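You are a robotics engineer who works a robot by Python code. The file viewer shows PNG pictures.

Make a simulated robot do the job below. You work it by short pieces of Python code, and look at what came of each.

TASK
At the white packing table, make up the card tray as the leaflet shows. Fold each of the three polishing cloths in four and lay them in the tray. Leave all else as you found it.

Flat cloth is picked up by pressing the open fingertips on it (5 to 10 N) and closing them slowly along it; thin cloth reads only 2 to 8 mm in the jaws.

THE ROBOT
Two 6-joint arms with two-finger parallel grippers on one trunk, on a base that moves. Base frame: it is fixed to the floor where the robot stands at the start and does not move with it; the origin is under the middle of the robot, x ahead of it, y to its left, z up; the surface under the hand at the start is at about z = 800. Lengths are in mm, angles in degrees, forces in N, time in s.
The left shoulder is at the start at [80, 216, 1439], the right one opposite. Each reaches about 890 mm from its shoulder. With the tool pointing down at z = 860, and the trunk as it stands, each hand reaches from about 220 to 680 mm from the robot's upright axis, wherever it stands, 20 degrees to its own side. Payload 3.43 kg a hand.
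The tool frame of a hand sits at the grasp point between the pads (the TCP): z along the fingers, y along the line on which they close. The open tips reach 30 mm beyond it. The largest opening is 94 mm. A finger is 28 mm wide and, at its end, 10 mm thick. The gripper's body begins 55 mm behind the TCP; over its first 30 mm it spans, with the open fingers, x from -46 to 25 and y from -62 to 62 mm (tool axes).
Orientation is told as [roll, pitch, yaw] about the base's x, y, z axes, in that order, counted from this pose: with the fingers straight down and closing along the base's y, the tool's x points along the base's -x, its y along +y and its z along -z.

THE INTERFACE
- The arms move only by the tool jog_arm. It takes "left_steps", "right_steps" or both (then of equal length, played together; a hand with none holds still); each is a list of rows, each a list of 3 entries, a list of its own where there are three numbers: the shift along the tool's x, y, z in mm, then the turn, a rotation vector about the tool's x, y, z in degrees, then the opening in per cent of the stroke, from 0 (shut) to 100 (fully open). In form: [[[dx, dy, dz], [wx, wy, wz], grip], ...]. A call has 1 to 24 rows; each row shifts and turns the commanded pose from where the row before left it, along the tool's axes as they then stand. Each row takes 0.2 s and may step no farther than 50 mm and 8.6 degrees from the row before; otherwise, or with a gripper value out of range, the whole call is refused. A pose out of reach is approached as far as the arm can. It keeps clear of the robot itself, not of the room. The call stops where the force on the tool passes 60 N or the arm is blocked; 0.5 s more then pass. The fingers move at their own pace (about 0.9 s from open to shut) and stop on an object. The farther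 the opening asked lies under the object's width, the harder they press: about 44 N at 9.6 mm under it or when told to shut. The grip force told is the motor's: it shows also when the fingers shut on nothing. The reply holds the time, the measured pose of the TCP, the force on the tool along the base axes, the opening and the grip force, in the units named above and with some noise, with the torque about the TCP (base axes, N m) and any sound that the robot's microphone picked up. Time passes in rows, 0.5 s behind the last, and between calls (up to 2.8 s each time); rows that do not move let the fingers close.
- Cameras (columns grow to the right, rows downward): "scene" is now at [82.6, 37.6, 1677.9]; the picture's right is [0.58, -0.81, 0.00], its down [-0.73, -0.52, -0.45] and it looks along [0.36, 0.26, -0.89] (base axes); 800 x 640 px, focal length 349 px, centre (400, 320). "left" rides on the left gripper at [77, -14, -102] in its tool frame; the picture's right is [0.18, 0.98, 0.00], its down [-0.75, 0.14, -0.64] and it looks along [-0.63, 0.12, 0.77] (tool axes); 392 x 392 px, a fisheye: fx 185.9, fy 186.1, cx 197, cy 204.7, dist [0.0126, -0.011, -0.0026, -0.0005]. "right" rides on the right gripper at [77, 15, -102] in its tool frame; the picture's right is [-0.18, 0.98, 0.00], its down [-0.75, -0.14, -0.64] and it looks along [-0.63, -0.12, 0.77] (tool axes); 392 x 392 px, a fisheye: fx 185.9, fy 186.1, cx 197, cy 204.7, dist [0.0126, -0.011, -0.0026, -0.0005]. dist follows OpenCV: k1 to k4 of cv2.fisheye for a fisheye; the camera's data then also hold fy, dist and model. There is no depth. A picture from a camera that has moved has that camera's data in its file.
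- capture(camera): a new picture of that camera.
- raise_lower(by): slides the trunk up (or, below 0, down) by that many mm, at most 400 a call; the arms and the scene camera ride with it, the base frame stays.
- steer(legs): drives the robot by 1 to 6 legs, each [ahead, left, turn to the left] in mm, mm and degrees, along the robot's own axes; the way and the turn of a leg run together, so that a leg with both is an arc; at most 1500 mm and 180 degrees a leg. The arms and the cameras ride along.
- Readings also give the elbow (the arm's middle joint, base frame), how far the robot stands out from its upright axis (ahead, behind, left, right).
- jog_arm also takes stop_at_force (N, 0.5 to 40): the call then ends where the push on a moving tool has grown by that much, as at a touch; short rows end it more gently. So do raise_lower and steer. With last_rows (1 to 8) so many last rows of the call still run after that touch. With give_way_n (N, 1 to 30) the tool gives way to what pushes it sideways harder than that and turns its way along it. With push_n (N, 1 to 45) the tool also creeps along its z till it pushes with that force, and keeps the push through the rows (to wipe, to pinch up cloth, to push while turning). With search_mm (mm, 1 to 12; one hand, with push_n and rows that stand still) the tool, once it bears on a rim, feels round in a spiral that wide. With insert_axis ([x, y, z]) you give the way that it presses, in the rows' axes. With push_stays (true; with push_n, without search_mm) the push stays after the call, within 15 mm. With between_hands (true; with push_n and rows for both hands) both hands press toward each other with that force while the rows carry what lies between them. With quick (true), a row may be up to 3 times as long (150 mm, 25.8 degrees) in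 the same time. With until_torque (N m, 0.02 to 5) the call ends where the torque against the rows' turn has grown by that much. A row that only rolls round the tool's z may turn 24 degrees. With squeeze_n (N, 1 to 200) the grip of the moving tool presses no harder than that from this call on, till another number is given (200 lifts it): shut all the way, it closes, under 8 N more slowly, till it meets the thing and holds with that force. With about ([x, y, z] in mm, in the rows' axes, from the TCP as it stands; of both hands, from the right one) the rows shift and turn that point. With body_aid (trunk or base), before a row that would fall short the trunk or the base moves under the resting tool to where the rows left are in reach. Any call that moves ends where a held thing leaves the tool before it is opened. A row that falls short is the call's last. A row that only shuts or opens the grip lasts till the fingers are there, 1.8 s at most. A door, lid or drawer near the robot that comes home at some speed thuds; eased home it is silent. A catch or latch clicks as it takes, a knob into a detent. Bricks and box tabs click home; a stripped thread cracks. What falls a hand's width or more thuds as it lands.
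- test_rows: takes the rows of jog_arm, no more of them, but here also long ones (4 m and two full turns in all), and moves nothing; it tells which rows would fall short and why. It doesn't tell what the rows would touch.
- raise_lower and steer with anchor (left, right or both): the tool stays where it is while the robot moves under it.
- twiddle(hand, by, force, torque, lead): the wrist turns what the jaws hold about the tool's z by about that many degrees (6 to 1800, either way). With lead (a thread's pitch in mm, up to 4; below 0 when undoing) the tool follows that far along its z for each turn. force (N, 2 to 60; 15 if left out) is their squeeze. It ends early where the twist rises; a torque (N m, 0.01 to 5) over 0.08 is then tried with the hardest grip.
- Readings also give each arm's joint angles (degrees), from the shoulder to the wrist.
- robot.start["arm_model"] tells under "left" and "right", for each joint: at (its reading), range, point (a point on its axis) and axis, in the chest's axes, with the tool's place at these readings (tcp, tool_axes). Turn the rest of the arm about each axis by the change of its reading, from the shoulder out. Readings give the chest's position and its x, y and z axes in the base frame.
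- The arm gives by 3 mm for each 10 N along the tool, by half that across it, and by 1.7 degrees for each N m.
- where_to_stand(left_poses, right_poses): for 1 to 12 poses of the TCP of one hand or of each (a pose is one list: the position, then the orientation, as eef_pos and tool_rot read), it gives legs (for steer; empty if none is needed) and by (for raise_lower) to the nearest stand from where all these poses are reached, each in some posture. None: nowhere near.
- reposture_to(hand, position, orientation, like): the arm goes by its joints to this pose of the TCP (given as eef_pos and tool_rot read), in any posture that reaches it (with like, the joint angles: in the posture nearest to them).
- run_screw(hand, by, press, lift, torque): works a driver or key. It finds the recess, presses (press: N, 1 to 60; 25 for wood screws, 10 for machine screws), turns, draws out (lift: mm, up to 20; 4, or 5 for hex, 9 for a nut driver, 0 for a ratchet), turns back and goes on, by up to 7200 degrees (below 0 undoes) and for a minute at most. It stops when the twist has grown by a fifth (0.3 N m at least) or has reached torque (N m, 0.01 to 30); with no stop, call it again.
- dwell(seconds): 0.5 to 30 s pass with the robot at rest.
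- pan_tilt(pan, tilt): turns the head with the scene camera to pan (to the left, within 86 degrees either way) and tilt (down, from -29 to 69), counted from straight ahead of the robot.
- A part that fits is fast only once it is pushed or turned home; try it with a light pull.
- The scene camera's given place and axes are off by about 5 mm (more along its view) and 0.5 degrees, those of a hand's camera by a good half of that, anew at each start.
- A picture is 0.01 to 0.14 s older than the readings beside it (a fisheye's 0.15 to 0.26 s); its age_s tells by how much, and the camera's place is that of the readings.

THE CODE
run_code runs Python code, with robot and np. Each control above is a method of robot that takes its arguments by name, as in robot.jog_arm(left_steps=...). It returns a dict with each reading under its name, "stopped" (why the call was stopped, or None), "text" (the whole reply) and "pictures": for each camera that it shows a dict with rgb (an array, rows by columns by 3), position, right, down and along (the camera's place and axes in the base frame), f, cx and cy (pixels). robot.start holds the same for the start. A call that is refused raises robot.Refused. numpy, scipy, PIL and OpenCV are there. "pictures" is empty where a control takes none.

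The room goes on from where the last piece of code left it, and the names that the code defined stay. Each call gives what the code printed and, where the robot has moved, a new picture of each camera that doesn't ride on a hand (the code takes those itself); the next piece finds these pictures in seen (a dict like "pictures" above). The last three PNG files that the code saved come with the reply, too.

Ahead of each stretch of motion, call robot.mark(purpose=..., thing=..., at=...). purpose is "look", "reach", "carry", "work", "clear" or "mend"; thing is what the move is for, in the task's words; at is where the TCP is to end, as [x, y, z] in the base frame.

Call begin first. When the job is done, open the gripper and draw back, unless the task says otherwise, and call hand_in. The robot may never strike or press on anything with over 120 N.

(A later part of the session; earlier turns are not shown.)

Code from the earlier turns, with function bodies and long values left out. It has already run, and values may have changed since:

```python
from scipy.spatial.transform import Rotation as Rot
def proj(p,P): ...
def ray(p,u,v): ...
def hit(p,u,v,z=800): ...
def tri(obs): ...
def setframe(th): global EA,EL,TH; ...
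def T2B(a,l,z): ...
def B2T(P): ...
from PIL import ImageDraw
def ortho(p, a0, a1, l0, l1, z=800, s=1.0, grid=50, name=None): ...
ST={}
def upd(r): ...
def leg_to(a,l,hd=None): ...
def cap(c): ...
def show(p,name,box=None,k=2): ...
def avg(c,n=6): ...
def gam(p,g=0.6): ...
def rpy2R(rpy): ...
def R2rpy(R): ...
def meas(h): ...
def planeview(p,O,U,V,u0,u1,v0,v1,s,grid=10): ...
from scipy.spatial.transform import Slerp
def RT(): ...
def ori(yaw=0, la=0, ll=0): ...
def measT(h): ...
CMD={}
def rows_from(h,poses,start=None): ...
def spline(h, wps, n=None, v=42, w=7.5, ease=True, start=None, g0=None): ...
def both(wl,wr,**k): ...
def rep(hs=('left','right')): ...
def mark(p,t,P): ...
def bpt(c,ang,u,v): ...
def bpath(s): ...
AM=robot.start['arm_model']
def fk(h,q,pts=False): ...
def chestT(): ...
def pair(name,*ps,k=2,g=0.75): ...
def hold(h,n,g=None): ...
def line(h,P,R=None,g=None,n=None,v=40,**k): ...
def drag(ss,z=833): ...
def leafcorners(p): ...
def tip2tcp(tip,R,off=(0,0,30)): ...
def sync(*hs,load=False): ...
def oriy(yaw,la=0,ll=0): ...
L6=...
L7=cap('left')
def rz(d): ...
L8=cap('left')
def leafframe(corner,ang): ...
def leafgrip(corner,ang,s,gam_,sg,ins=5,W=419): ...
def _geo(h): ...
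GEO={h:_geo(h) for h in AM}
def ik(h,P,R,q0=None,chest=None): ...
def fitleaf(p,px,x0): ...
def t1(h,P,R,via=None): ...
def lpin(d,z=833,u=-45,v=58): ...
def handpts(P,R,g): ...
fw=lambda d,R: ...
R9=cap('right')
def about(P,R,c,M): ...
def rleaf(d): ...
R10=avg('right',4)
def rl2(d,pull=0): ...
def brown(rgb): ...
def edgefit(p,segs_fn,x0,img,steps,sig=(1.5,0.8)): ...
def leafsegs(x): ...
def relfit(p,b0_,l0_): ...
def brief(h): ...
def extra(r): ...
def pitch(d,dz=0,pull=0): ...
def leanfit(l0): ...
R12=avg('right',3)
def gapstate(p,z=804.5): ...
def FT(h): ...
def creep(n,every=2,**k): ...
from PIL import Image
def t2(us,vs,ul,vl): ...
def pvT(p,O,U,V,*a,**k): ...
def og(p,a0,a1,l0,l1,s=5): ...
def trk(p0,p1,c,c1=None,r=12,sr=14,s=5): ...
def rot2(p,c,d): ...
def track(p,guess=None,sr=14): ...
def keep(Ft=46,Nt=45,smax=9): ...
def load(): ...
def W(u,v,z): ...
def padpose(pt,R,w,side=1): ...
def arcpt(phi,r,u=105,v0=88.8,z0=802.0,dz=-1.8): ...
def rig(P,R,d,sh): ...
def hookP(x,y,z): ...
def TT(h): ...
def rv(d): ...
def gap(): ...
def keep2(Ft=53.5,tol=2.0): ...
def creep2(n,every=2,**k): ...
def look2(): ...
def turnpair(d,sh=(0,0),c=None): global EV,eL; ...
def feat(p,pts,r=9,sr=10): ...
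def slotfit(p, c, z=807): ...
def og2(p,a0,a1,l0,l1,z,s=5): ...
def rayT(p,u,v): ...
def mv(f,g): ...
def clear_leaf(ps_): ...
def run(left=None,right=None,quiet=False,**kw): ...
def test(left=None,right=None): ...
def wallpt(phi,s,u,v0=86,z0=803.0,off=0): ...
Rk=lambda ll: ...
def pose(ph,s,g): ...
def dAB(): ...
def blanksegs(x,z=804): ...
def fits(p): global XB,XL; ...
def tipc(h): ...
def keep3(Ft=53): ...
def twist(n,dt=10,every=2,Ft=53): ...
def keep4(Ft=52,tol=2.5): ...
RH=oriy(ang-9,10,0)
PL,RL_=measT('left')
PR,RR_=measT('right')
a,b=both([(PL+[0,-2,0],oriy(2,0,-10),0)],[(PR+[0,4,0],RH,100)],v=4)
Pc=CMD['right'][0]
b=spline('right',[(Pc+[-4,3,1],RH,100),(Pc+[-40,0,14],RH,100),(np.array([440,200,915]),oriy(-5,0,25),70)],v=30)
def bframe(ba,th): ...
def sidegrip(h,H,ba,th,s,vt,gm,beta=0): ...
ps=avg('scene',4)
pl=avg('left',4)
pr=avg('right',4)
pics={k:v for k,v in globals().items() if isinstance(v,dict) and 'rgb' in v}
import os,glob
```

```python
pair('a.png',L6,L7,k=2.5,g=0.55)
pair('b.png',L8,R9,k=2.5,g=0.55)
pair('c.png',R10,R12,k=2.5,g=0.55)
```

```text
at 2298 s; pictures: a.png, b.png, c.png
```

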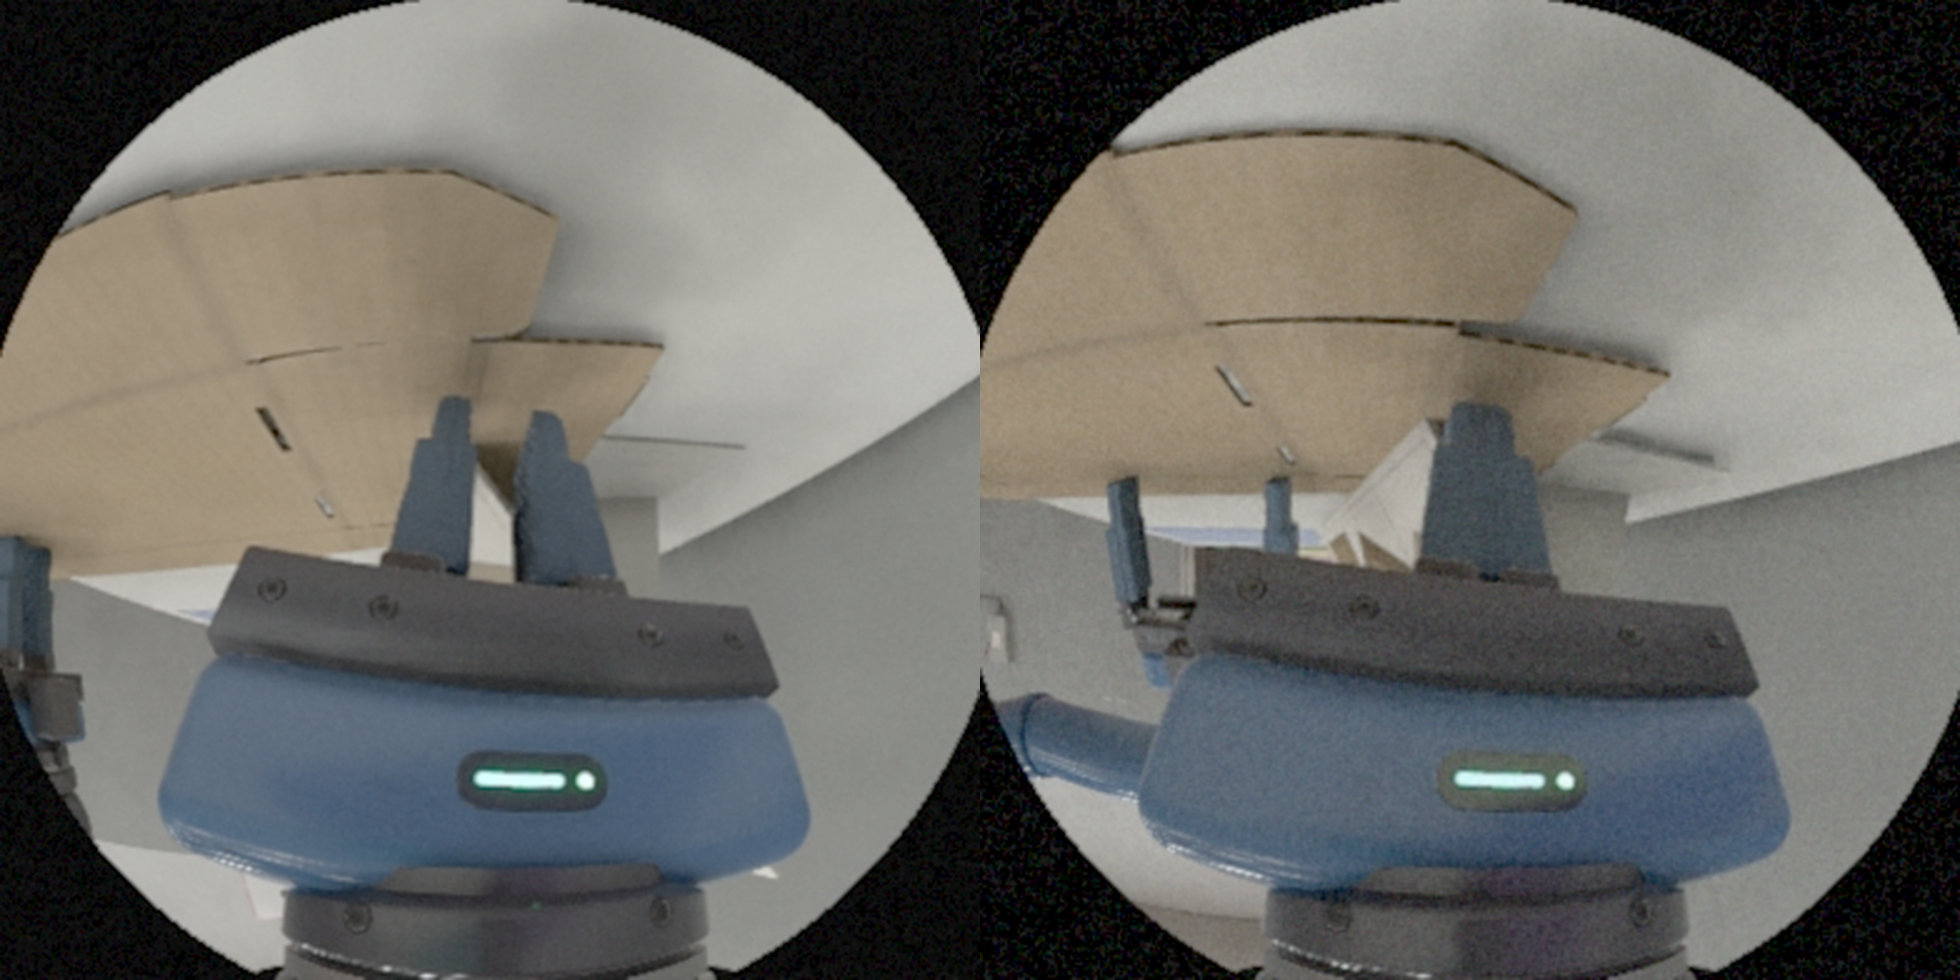

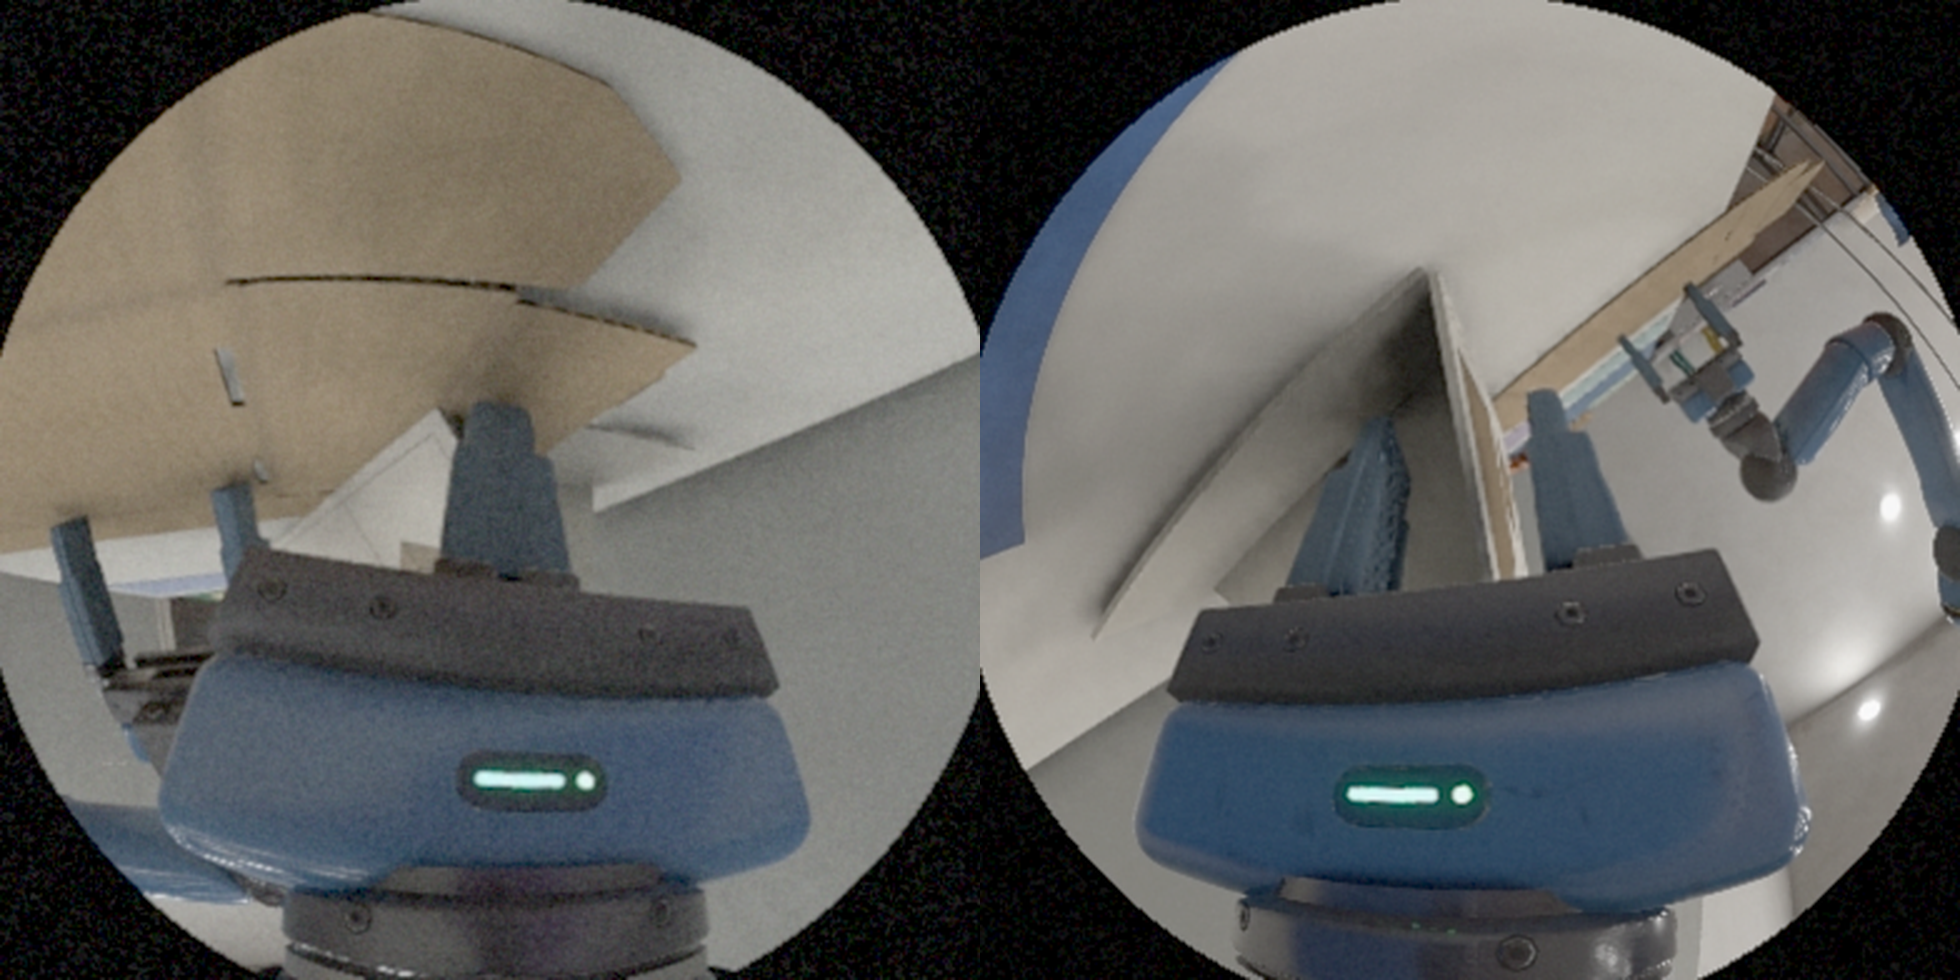

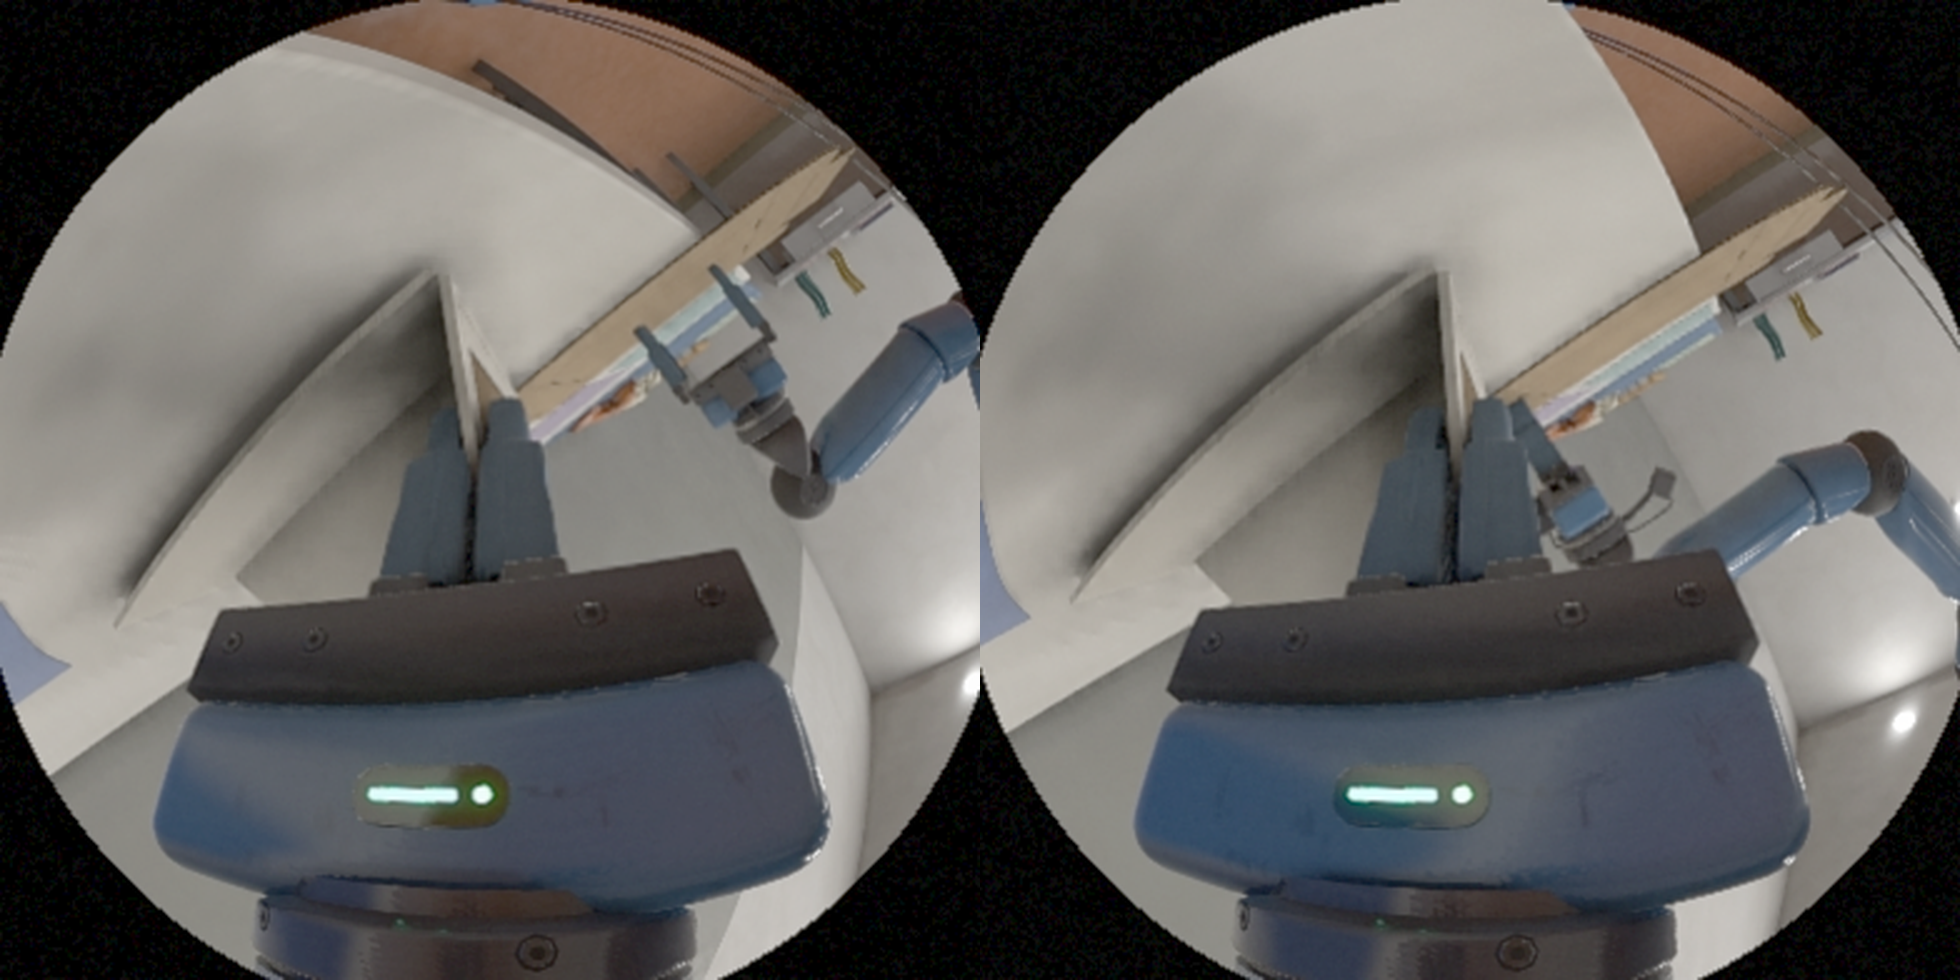

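```python
A=ortho(gam(pl,.7),480,640,170,470,z=805,s=4,grid=10,name='l.png')
B=ortho(gam(pr,.7),440,640,150,470,z=805,s=4,grid=10,name='r.png')
C=ortho(gam(ps,.8),130,760,100,520,z=805,s=2,grid=50,name='o.png')
```

```text
at 2298 s; pictures: l.png, r.png, o.png
```

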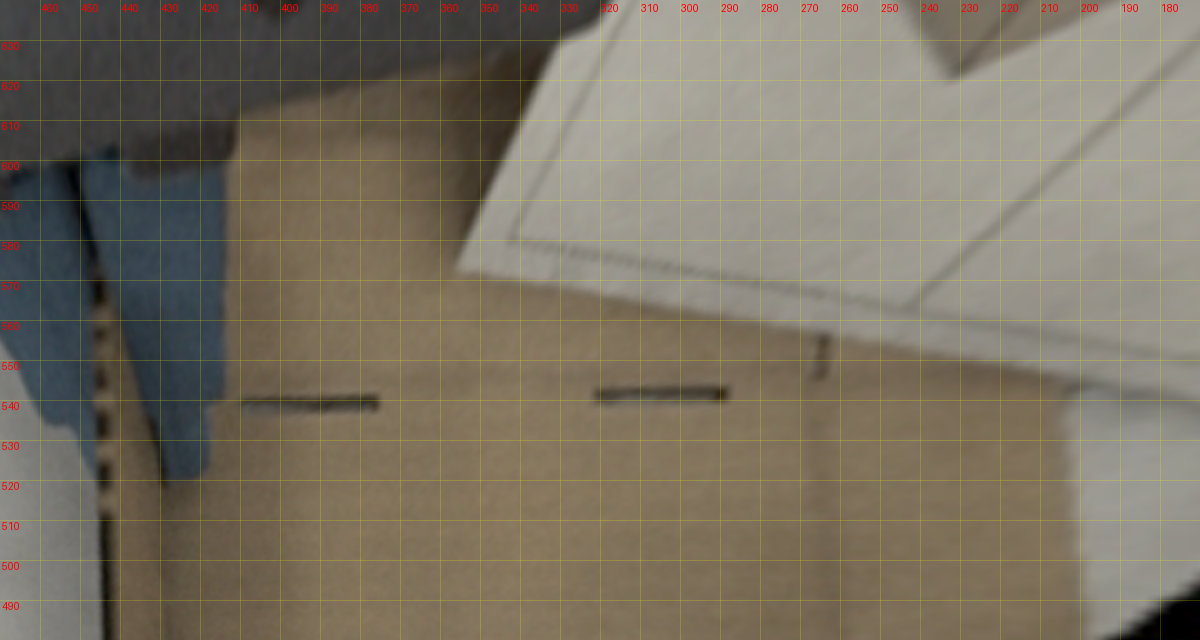

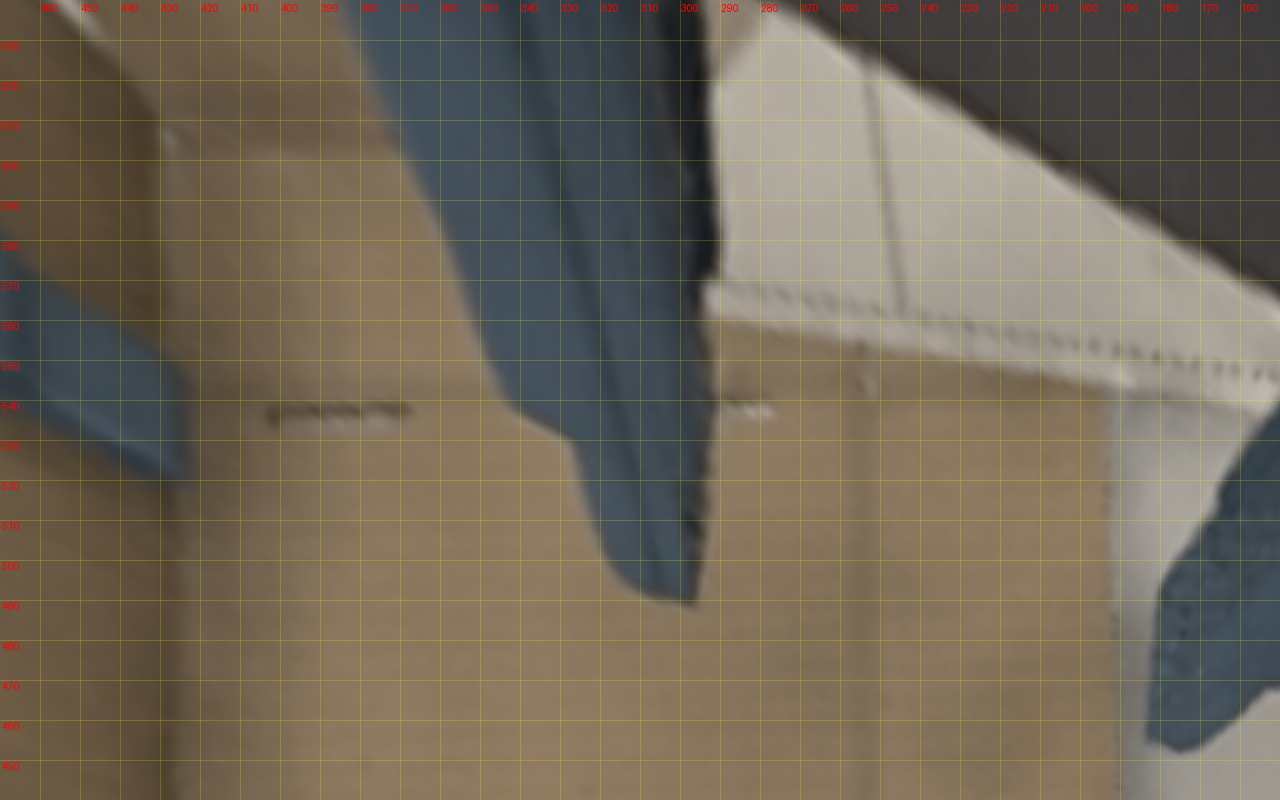

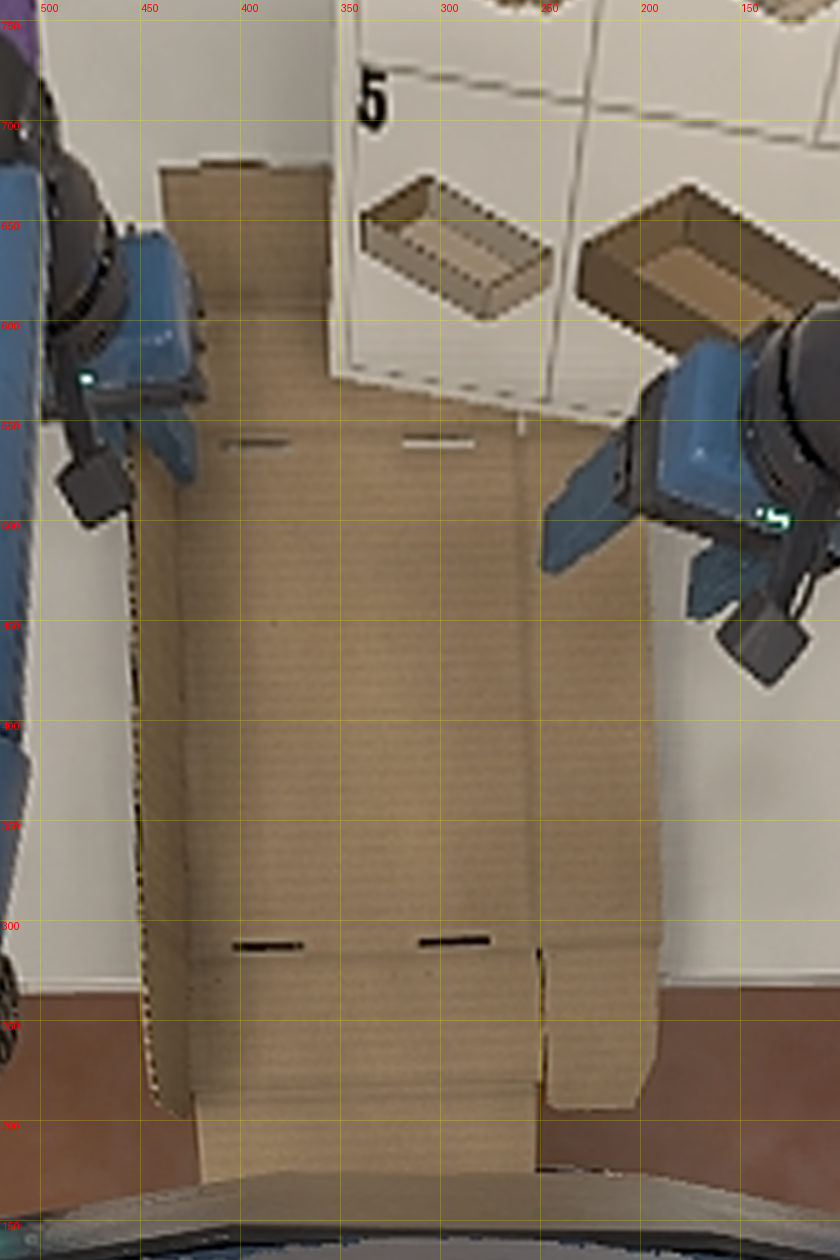

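```python
print(GEO['left']); print(np.array(AM['left']['range']).round(0).tolist()); print(np.array(AM['right']['range']).round(0).tolist()); print(chestT()[0])
def grip2(h,H,ba,th,s,vt,gm,beta=0):
    # beta>0: wall folded the normal way (up/in); <0: backward
    es,ev,en=bframe(ba,th); P,R=sidegrip(h,H,ba,th,s,vt,gm); sg=1 if h=='left' else -1
    return about(P,R,np.asarray(H,float)+sg*86*ev,rv(-sg*es*beta))
H=np.array([547.,346,803]); ba=1.3
for th,hz,bl in ((0,0,68),(10,10,60),(22,26,45),(22,26,0),(45,15,0),(70,5,0),(90,2,0)):
    P,R=grip2('left',H+[0,0,hz],ba,th,208,98,15,bl); q,v=ik('left',P,R); print('L',th,bl,P.round(),R[:,2].round(2),q.round(),round(v,1),handpts(P,R,0)[:,2].min().round())
for gm in (15,25):
  for th,hz,b in ((22,26,0),(45,15,0),(70,5,0),(90,2,0),(90,2,-30),(90,2,-60),(90,2,-75),(90,2,-90),(90,2,-110)):
    P,R=grip2('right',H+[0,0,hz],ba,th,208,-94,gm,b); q,v=ik('right',P,R); print('R',gm,th,b,P.round(),R[:,2].round(2),q.round(),round(v,1),handpts(P,R,50)[:,2].min().round())
```

```text
{'S': array([7.980e+01, 2.155e+02, 2.000e-01]), 'l1': np.float64(364.32201403535163), 'l2': np.float64(319.78455233293386), 'o1': np.float64(5.830913579001176), 'o2': np.float64(-6.626909659290902), 'lt': np.float64(205.00024390229393), 'sg': 1}
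[[-107.0, 107.0], [-66.0, 124.0], [0.0, 0.0], [2.0, 147.0], [-164.0, 164.0], [-115.0, 115.0], [-172.0, 172.0]]
[[-107.0, 107.0], [-66.0, 124.0], [0.0, 0.0], [2.0, 147.0], [-164.0, 164.0], [-115.0, 115.0], [-172.0, 172.0]]
[  -8.2374483   285.23217639 1401.5       ]
L 0 68 [329. 442. 841.] [ 0.27 -0.36 -0.9 ] [  5. -25.   0. 115.  23. -77.  -3.] 0.0 807.0
L 10 60 [338. 448. 885.] [ 0.12 -0.48 -0.87] [ 11. -18.   0. 118.  30. -97.   2.] 0.0 854.0
L 22 45 [355. 457. 937.] [-0.   -0.68 -0.73] [  19.   -9.    0.  114.   45. -114.   13.] 0.0 906.0
L 22 0 [344. 468. 910.] [ 0.26 -0.96 -0.1 ] [  38.  -10.    0.   87.   79. -110.    5.] 0.0 841.0
L 45 0 [392. 469. 971.] [ 0.2  -0.96 -0.18] [  32.   -5.    0.   97.   79. -109.   42.] 0.0 905.0
L 70 0 [ 470.  471. 1011.] [ 0.11 -0.96 -0.24] [  25.    9.    0.   90.   78. -109.   74.] 0.0 961.0
L 90 0 [ 544.  473. 1021.] [ 0.02 -0.97 -0.26] [  21.   23.    0.   72.   76. -109.   90.] 0.0 991.0
R 15 22 0 [350. 219. 910.] [ 0.22  0.97 -0.1 ] [ 11. -15.   0.  91.  85. -88.   8.] 0.0 841.0
R 15 45 0 [397. 220. 971.] [ 0.16  0.97 -0.18] [  9.  -9.   0. 100.  79. -90.  45.] 0.0 905.0
R 15 70 0 [ 476.  221. 1011.] [ 0.07  0.97 -0.24] [  6.   6.   0.  93.  77. -95.  78.] 0.0 961.0
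R 15 90 0 [ 550.  223. 1021.] [-0.02  0.97 -0.26] [  5.  21.   0.  74.  76. -98.  94.] 0.0 991.0
R 15 90 -30 [ 531.  228. 1021.] [ 0.46  0.85 -0.26] [  2.   2.   0. 101.  68. -69. 110.] 0.0 991.0
R 15 90 -60 [ 517.  241. 1021.] [ 0.83  0.5  -0.26] [-14. -11.   0. 114.  32. -33. 148.] 0.0 991.0
R 15 90 -75 [ 513.  250. 1021.] [ 0.93  0.27 -0.26] [ -27.  -11.    0.  114.  -20.  -30. -160.] 0.0 991.0
R 15 90 -90 [ 512.  259. 1021.] [ 0.97  0.02 -0.26] [ -38.   -8.    0.  111.  -53.  -45. -127.] 0.0 991.0
R 15 90 -110 [ 514.  272. 1021.] [ 0.91 -0.31 -0.26] [ -47.    2.    0.  100.  -69.  -70. -110.] 0.0 991.0
R 25 22 0 [345. 220. 912.] [ 0.37  0.91 -0.16] [ 10. -22.   0.  99.  84. -77.   9.] 0.0 847.0
R 25 45 0 [394. 221. 974.] [ 0.28  0.91 -0.3 ] [  7. -14.   0. 109.  72. -83.  50.] 0.0 917.0
R 25 70 0 [ 474.  223. 1015.] [ 0.12  0.91 -0.4 ] [  4.   4.   0. 102.  67. -94.  84.] 0.0 977.0
R 25 90 0 [ 550.  225. 1026.] [-0.02  0.91 -0.42] [   3.   21.    0.   81.   66. -100.  100.] 0.0 1000.0
R 25 90 -30 [ 532.  229. 1026.] [ 0.44  0.79 -0.42] [ -0.   4.   0. 105.  56. -75. 120.] 0.0 1000.0
R 25 90 -60 [ 519.  242. 1026.] [ 0.77  0.47 -0.42] [-15.  -7.   0. 118.  20. -48. 159.] 0.0 1000.0
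R 25 90 -75 [ 515.  250. 1026.] [ 0.87  0.25 -0.42] [ -26.   -8.    0.  118.  -12.  -46. -168.] 0.0 1000.0
R 25 90 -90 [ 514.  259. 1026.] [ 0.91  0.02 -0.42] [ -36.   -5.    0.  115.  -38.  -56. -140.] 0.0 1000.0
R 25 90 -110 [ 516.  271. 1026.] [ 0.86 -0.29 -0.42] [ -45.    4.    0.  105.  -56.  -75. -120.] 0.0 1000.0
at 2298 s; pictures: none, as the robot has not moved
```

```python
H=np.array([547.5,345,802.]); ba=1.6
gl=lambda s,vt,gm,bl,th=0,HH=None,b=None: grip2('left',H if HH is None else HH,ba if b is None else b,th,s,vt,gm,bl)
gr=lambda s,vt,gm,be,th=0,HH=None,b=None: grip2('right',H if HH is None else HH,ba if b is None else b,th,s,vt,gm,be)
P0,R0_=CMD['left']
wl=[(*gl(24,101,1,77),35),(*gl(70,108,9,70),45),(*gl(170,108,21,67),45),(*gl(204,104,25,67),24),(*gl(208,100,25,67),20)]
a=[(P0+[0,0,1.5],R0_,35)]*2+spline('left',wl,start=(P0+[0,0,1.5],R0_),g0=35,v=32)
a+=[(a[-1][0],a[-1][1],0)]*3
Pr,Rr=gr(208,-185,15,0,22,H+[6,0,22])
Rm=Slerp([0,1],Rot.from_matrix([CMD['right'][1],Rr]))
b=spline('right',[(np.array([395,150,925]),Rm(0.55).as_matrix(),65),(Pr,Rr,60)],n=len(a))
print(len(a),Pr.round(),ik('right',Pr,Rr),ik('left',*a[-1][:2]))
print(test(a,b))
```

```text
13 [359. 126. 905.] (array([  29.57262263,   -8.14298792,    0.        ,   84.09253484,
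         79.96221231, -105.69233845,    5.01904489]), np.float64(0.0)) (array([  4.38140837, -30.46121293,   0.        , 116.34321143,
        24.7893044 , -62.17358744,  -4.1826322 ]), np.float64(0.0))
True
at 2301 s; pictures: scene
```

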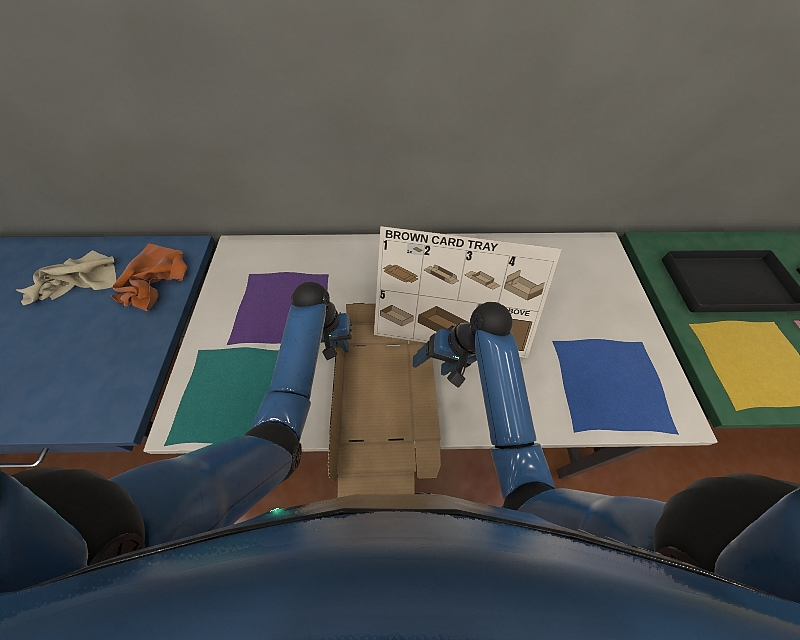

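```python
mark('mend','card blank (take the left long wall nearer its free end, to free it from the leaflet stand)',a[-1][0])
r=run(a,b)
pl=cap('left'); pr=cap('right'); pair('h.png',pl,pr)
```

```text
left P [325.4 441.4 843.6] cmd-meas [-1.3 -0.5 -3.7] z [ 0.44 -0.34 -0.83] F [2.2 1.2 9. ] w 6.3 gf 43.9 J [4.7, -30.5, 0.0, 117.0, 24.9, -62.6, -4.0]
right P [359.7 124.5 904.6] cmd-meas [-0.2  1.   0.2] z [ 0.22  0.97 -0.09] F [-0.1 -2.9 -1.1] w 56.7 gf 0.1 J [29.8, -8.1, 0.0, 83.9, 80.2, -105.7, 5.1]
at 2306 s; pictures: scene, h.png
```

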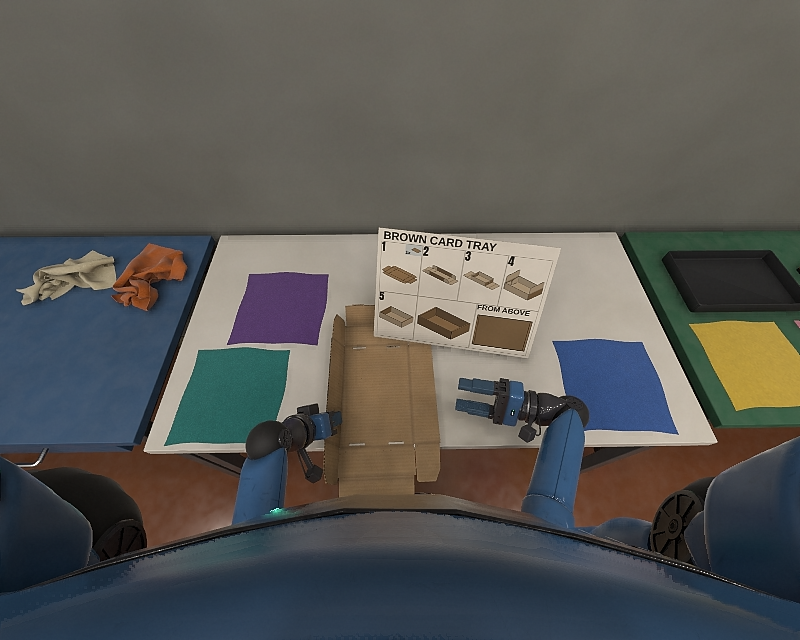

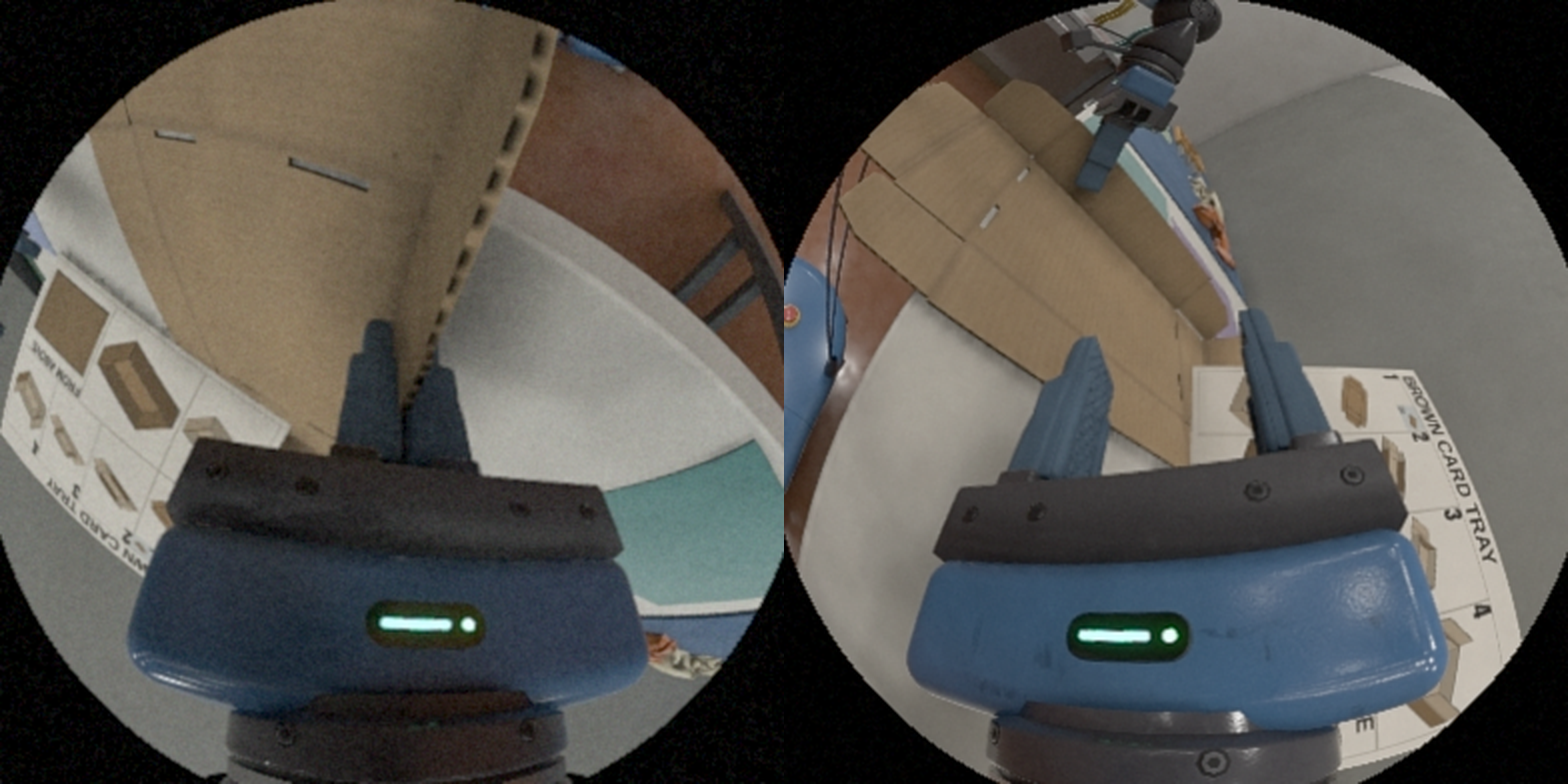

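```python
VL=103.5
def Hth(th,k=1): t=np.radians(th); return H+[79*(1-np.cos(t)),0,k*(79*np.sin(t)+2)]
wl=[(*gl(208,VL,25,bl,th,Hth(th)),0) for th,bl in ((4,62),(12,54),(22,45))]
a=spline('left',wl,v=14,w=3)
assert test(a)
mark('mend','card blank (tilt it up to free it from the leaflet stand)',a[-1][0])
r=run(a); print(brief('left'))
pl=cap('left'); pr=avg('right',2); pair('h.png',pl,pr)
```

```text
left P [357.6 457.8 946.5] cmd-meas [-0.4 -0.6 -0.9] z [ 0.17 -0.63 -0.76] F [0.4 3.6 1.4] w 6.3 gf 44.3 J [19.8, -13.8, 0.0, 121.4, 42.8, -105.9, 14.0]
l P[357.6 457.8 946.5] F[0.4 3.6 1.4] T[-0.11 -0.2  -0.36]
at 2313 s; pictures: scene, h.png
```

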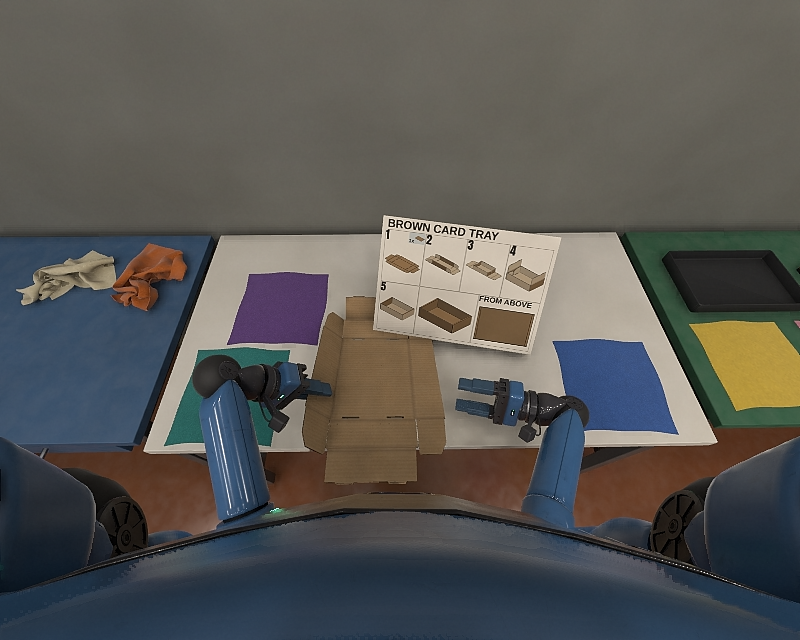

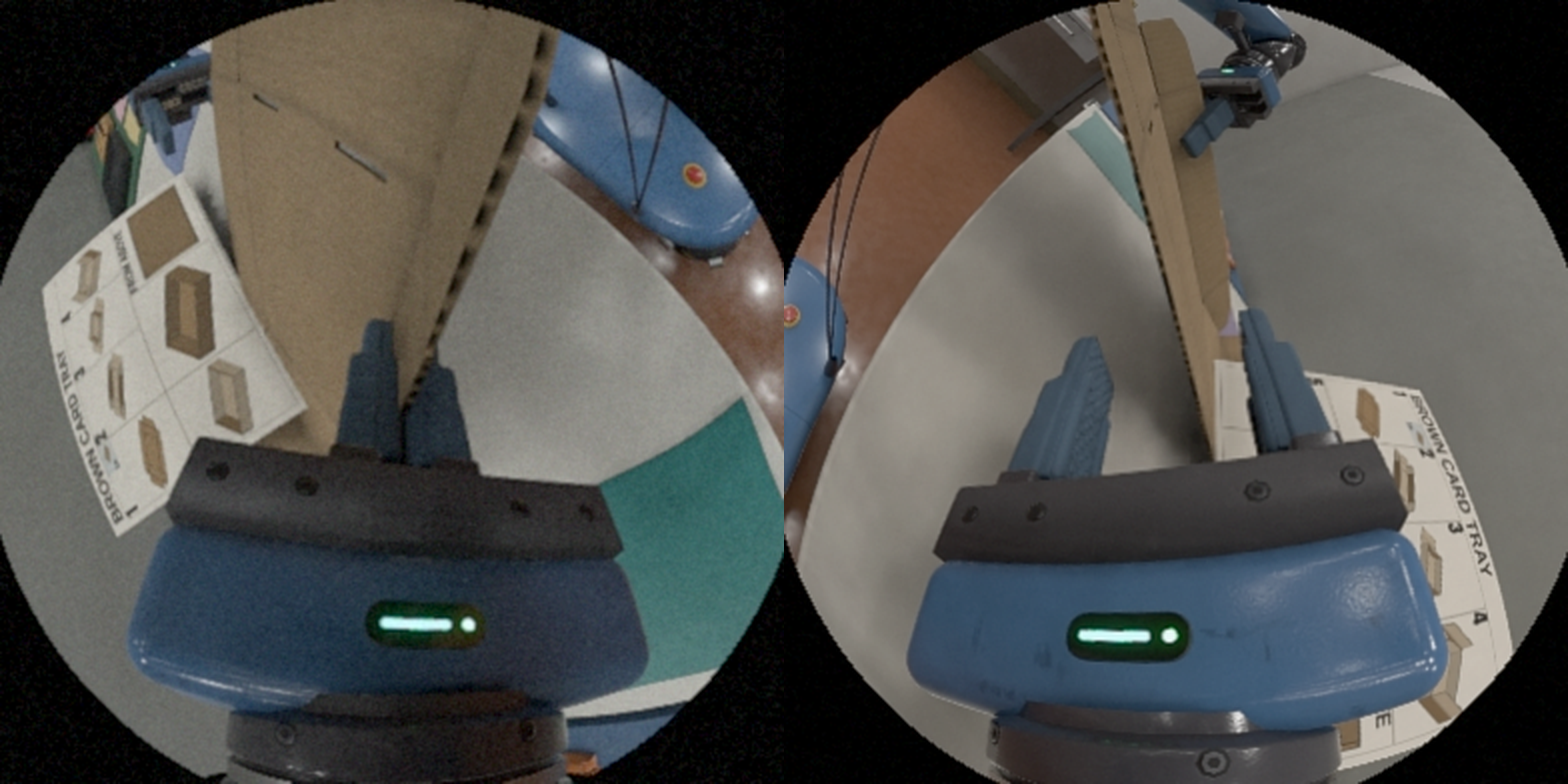

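```python
ps=avg('scene',3); pr=avg('right',3)
def bp(HH,b,th,s,v,rho=0):
    es,ev,en=bframe(b,th); P=np.asarray(HH,float)+es*s+ev*v
    return about(P,np.eye(3),np.asarray(HH,float)+86*ev,rv(-es*rho))[0]
def overlay(p,polys,name=None,k=3,box=None,g=0.8,cols=('red','cyan','yellow','lime')):
    I=Image.fromarray(gam(p,g)['rgb']); x0,y0=(box[:2] if box else (0,0))
    if box: I=I.crop(box)
    I=I.resize((int(I.width*k),int(I.height*k)),Image.LANCZOS); d=ImageDraw.Draw(I)
    for i,pl_ in enumerate(polys):
        pts=np.concatenate([np.linspace(A,B,12) for A,B in zip(pl_,pl_[1:])])
        uv=proj(p,np.array([T2B(*q) for q in pts])); uv=(uv+0.5-[x0,y0])*k
        d.line([tuple(x) for x in uv],fill=cols[i%len(cols)],width=1)
    if name: I.save(name)
    return I
HH=Hth(22)
polys=[[bp(HH,ba,22,s,v,rho) for s,v in ((0,-147.5),(263,-147.5),(263,-86),(345,-86),(345,-135))] for rho in (0,4)]+[[bp(HH,ba,22,s,v,0) for s,v in ((0,86),(266,86),(266,-86),(0,-86),(0,86))]]
overlay(ps,polys,'s.png',k=5,box=(290,280,520,500)); overlay(pr,polys,'r.png',k=3)
```

```text
at 2317 s; pictures: s.png, r.png
```

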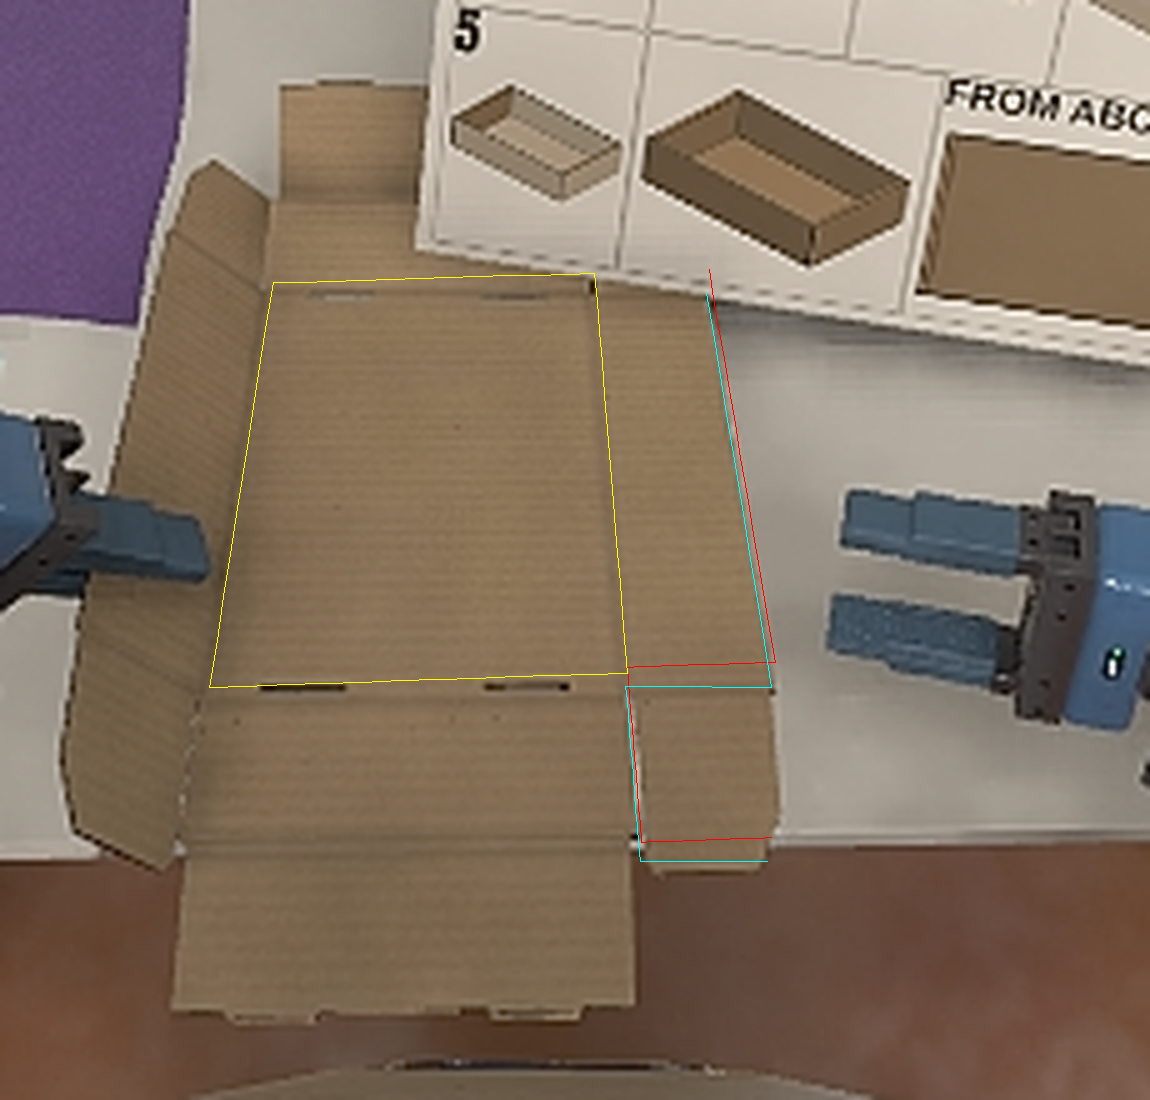

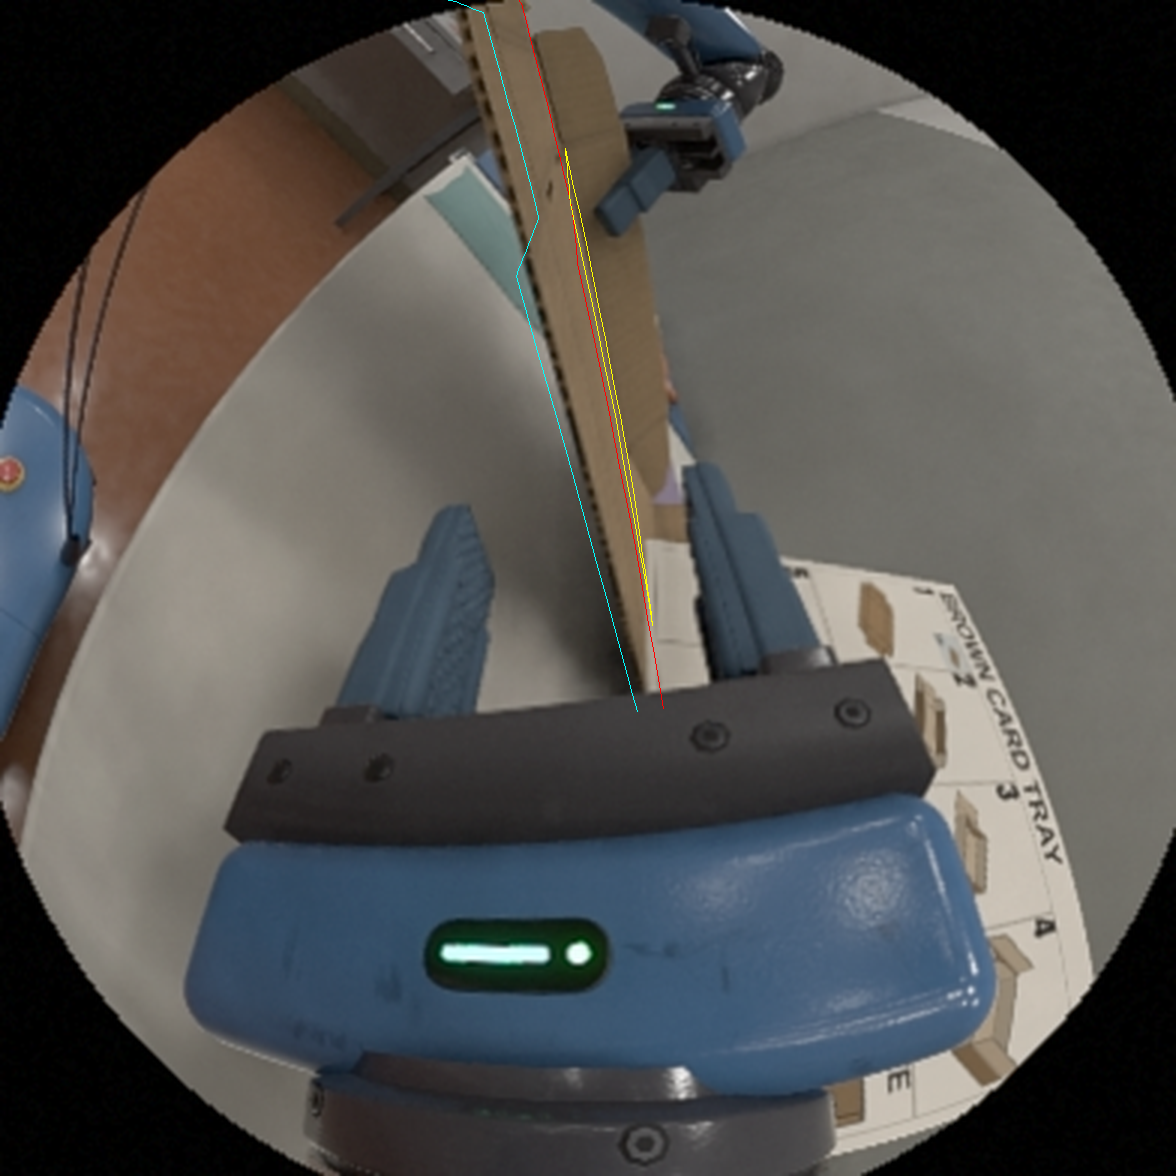

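```python
es,ev,en=bframe(ba,22)
rol=lambda PR,rho: about(*PR,HH+86*ev,rv(-es*rho))
VR=-95
b=spline('right',[(*rol(gr(208,-150,15,0,22,HH),3.2),55),(*rol(gr(208,VR,15,0,22,HH),3.1),45)],v=26)
b+=[(b[-1][0],b[-1][1],0)]*4
assert test(None,b)
mark('mend','card blank (take the right long wall)',b[-1][0])
r=run(None,b); print(brief('left'),brief('right'))
assert 4<ST['right_grip_width']<9
H28=Hth(26)
a,b=both([(*gl(208,VL,25,22,24,Hth(24)),0),(*gl(208,VL,25,0,26,H28),0)],[(*gr(208,VR,15,0,26,H28),0)],v=12,w=4)
assert test(a,b)
mark('mend','card blank (hold its left wall flat)',a[-1][0])
r=run(a,b); print(brief('left'),brief('right'))
pl=cap('left'); pr=cap('right'); pair('h.png',pl,pr); show(cap('scene'),'s.png',(270,200,580,500),3.5)
```

```text
right P [353.1 216.  904.3] cmd-meas [-0.6 -0.3 -0.4] z [ 0.23  0.97 -0.06] F [ 1.4 -3.2  2.4] w 6.3 gf 43.8 J [12.0, -14.1, 0.0, 87.9, 86.7, -88.4, 5.5]
l P[357.4 457.8 945.9] F[ 0.4  3.6 -1.1] T[-0.07  0.   -0.51] r P[353.1 216.  904.3] F[ 1.4 -3.2  2.4] T[-0.59 -0.15  0.53]
left P [355.  470.2 938.7] cmd-meas [-1.4 -0.1 -3.3] z [ 0.37 -0.9  -0.24] F [5.4 2.3 6.7] w 6.3 gf 43.7 J [37.4, -15.1, 0.0, 102.0, 75.0, -103.2, 16.2]
right P [364.3 214.8 931.1] cmd-meas [0.8 0.8 2.1] z [ 0.21  0.97 -0.11] F [ -4.5  -7.3 -10.1] w 6.3 gf 44.0 J [11.5, -13.8, 0.0, 94.5, 84.0, -88.9, 16.5]
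l P[355.  470.2 938.7] F[5.4 2.3 6.7] T[-0.22  0.57 -0.74] r P[364.3 214.8 931.1] F[ -4.5  -7.3 -10.1] T[ 0.72  0.1  -0.1 ]
at 2329 s; pictures: scene, h.png, s.png
```

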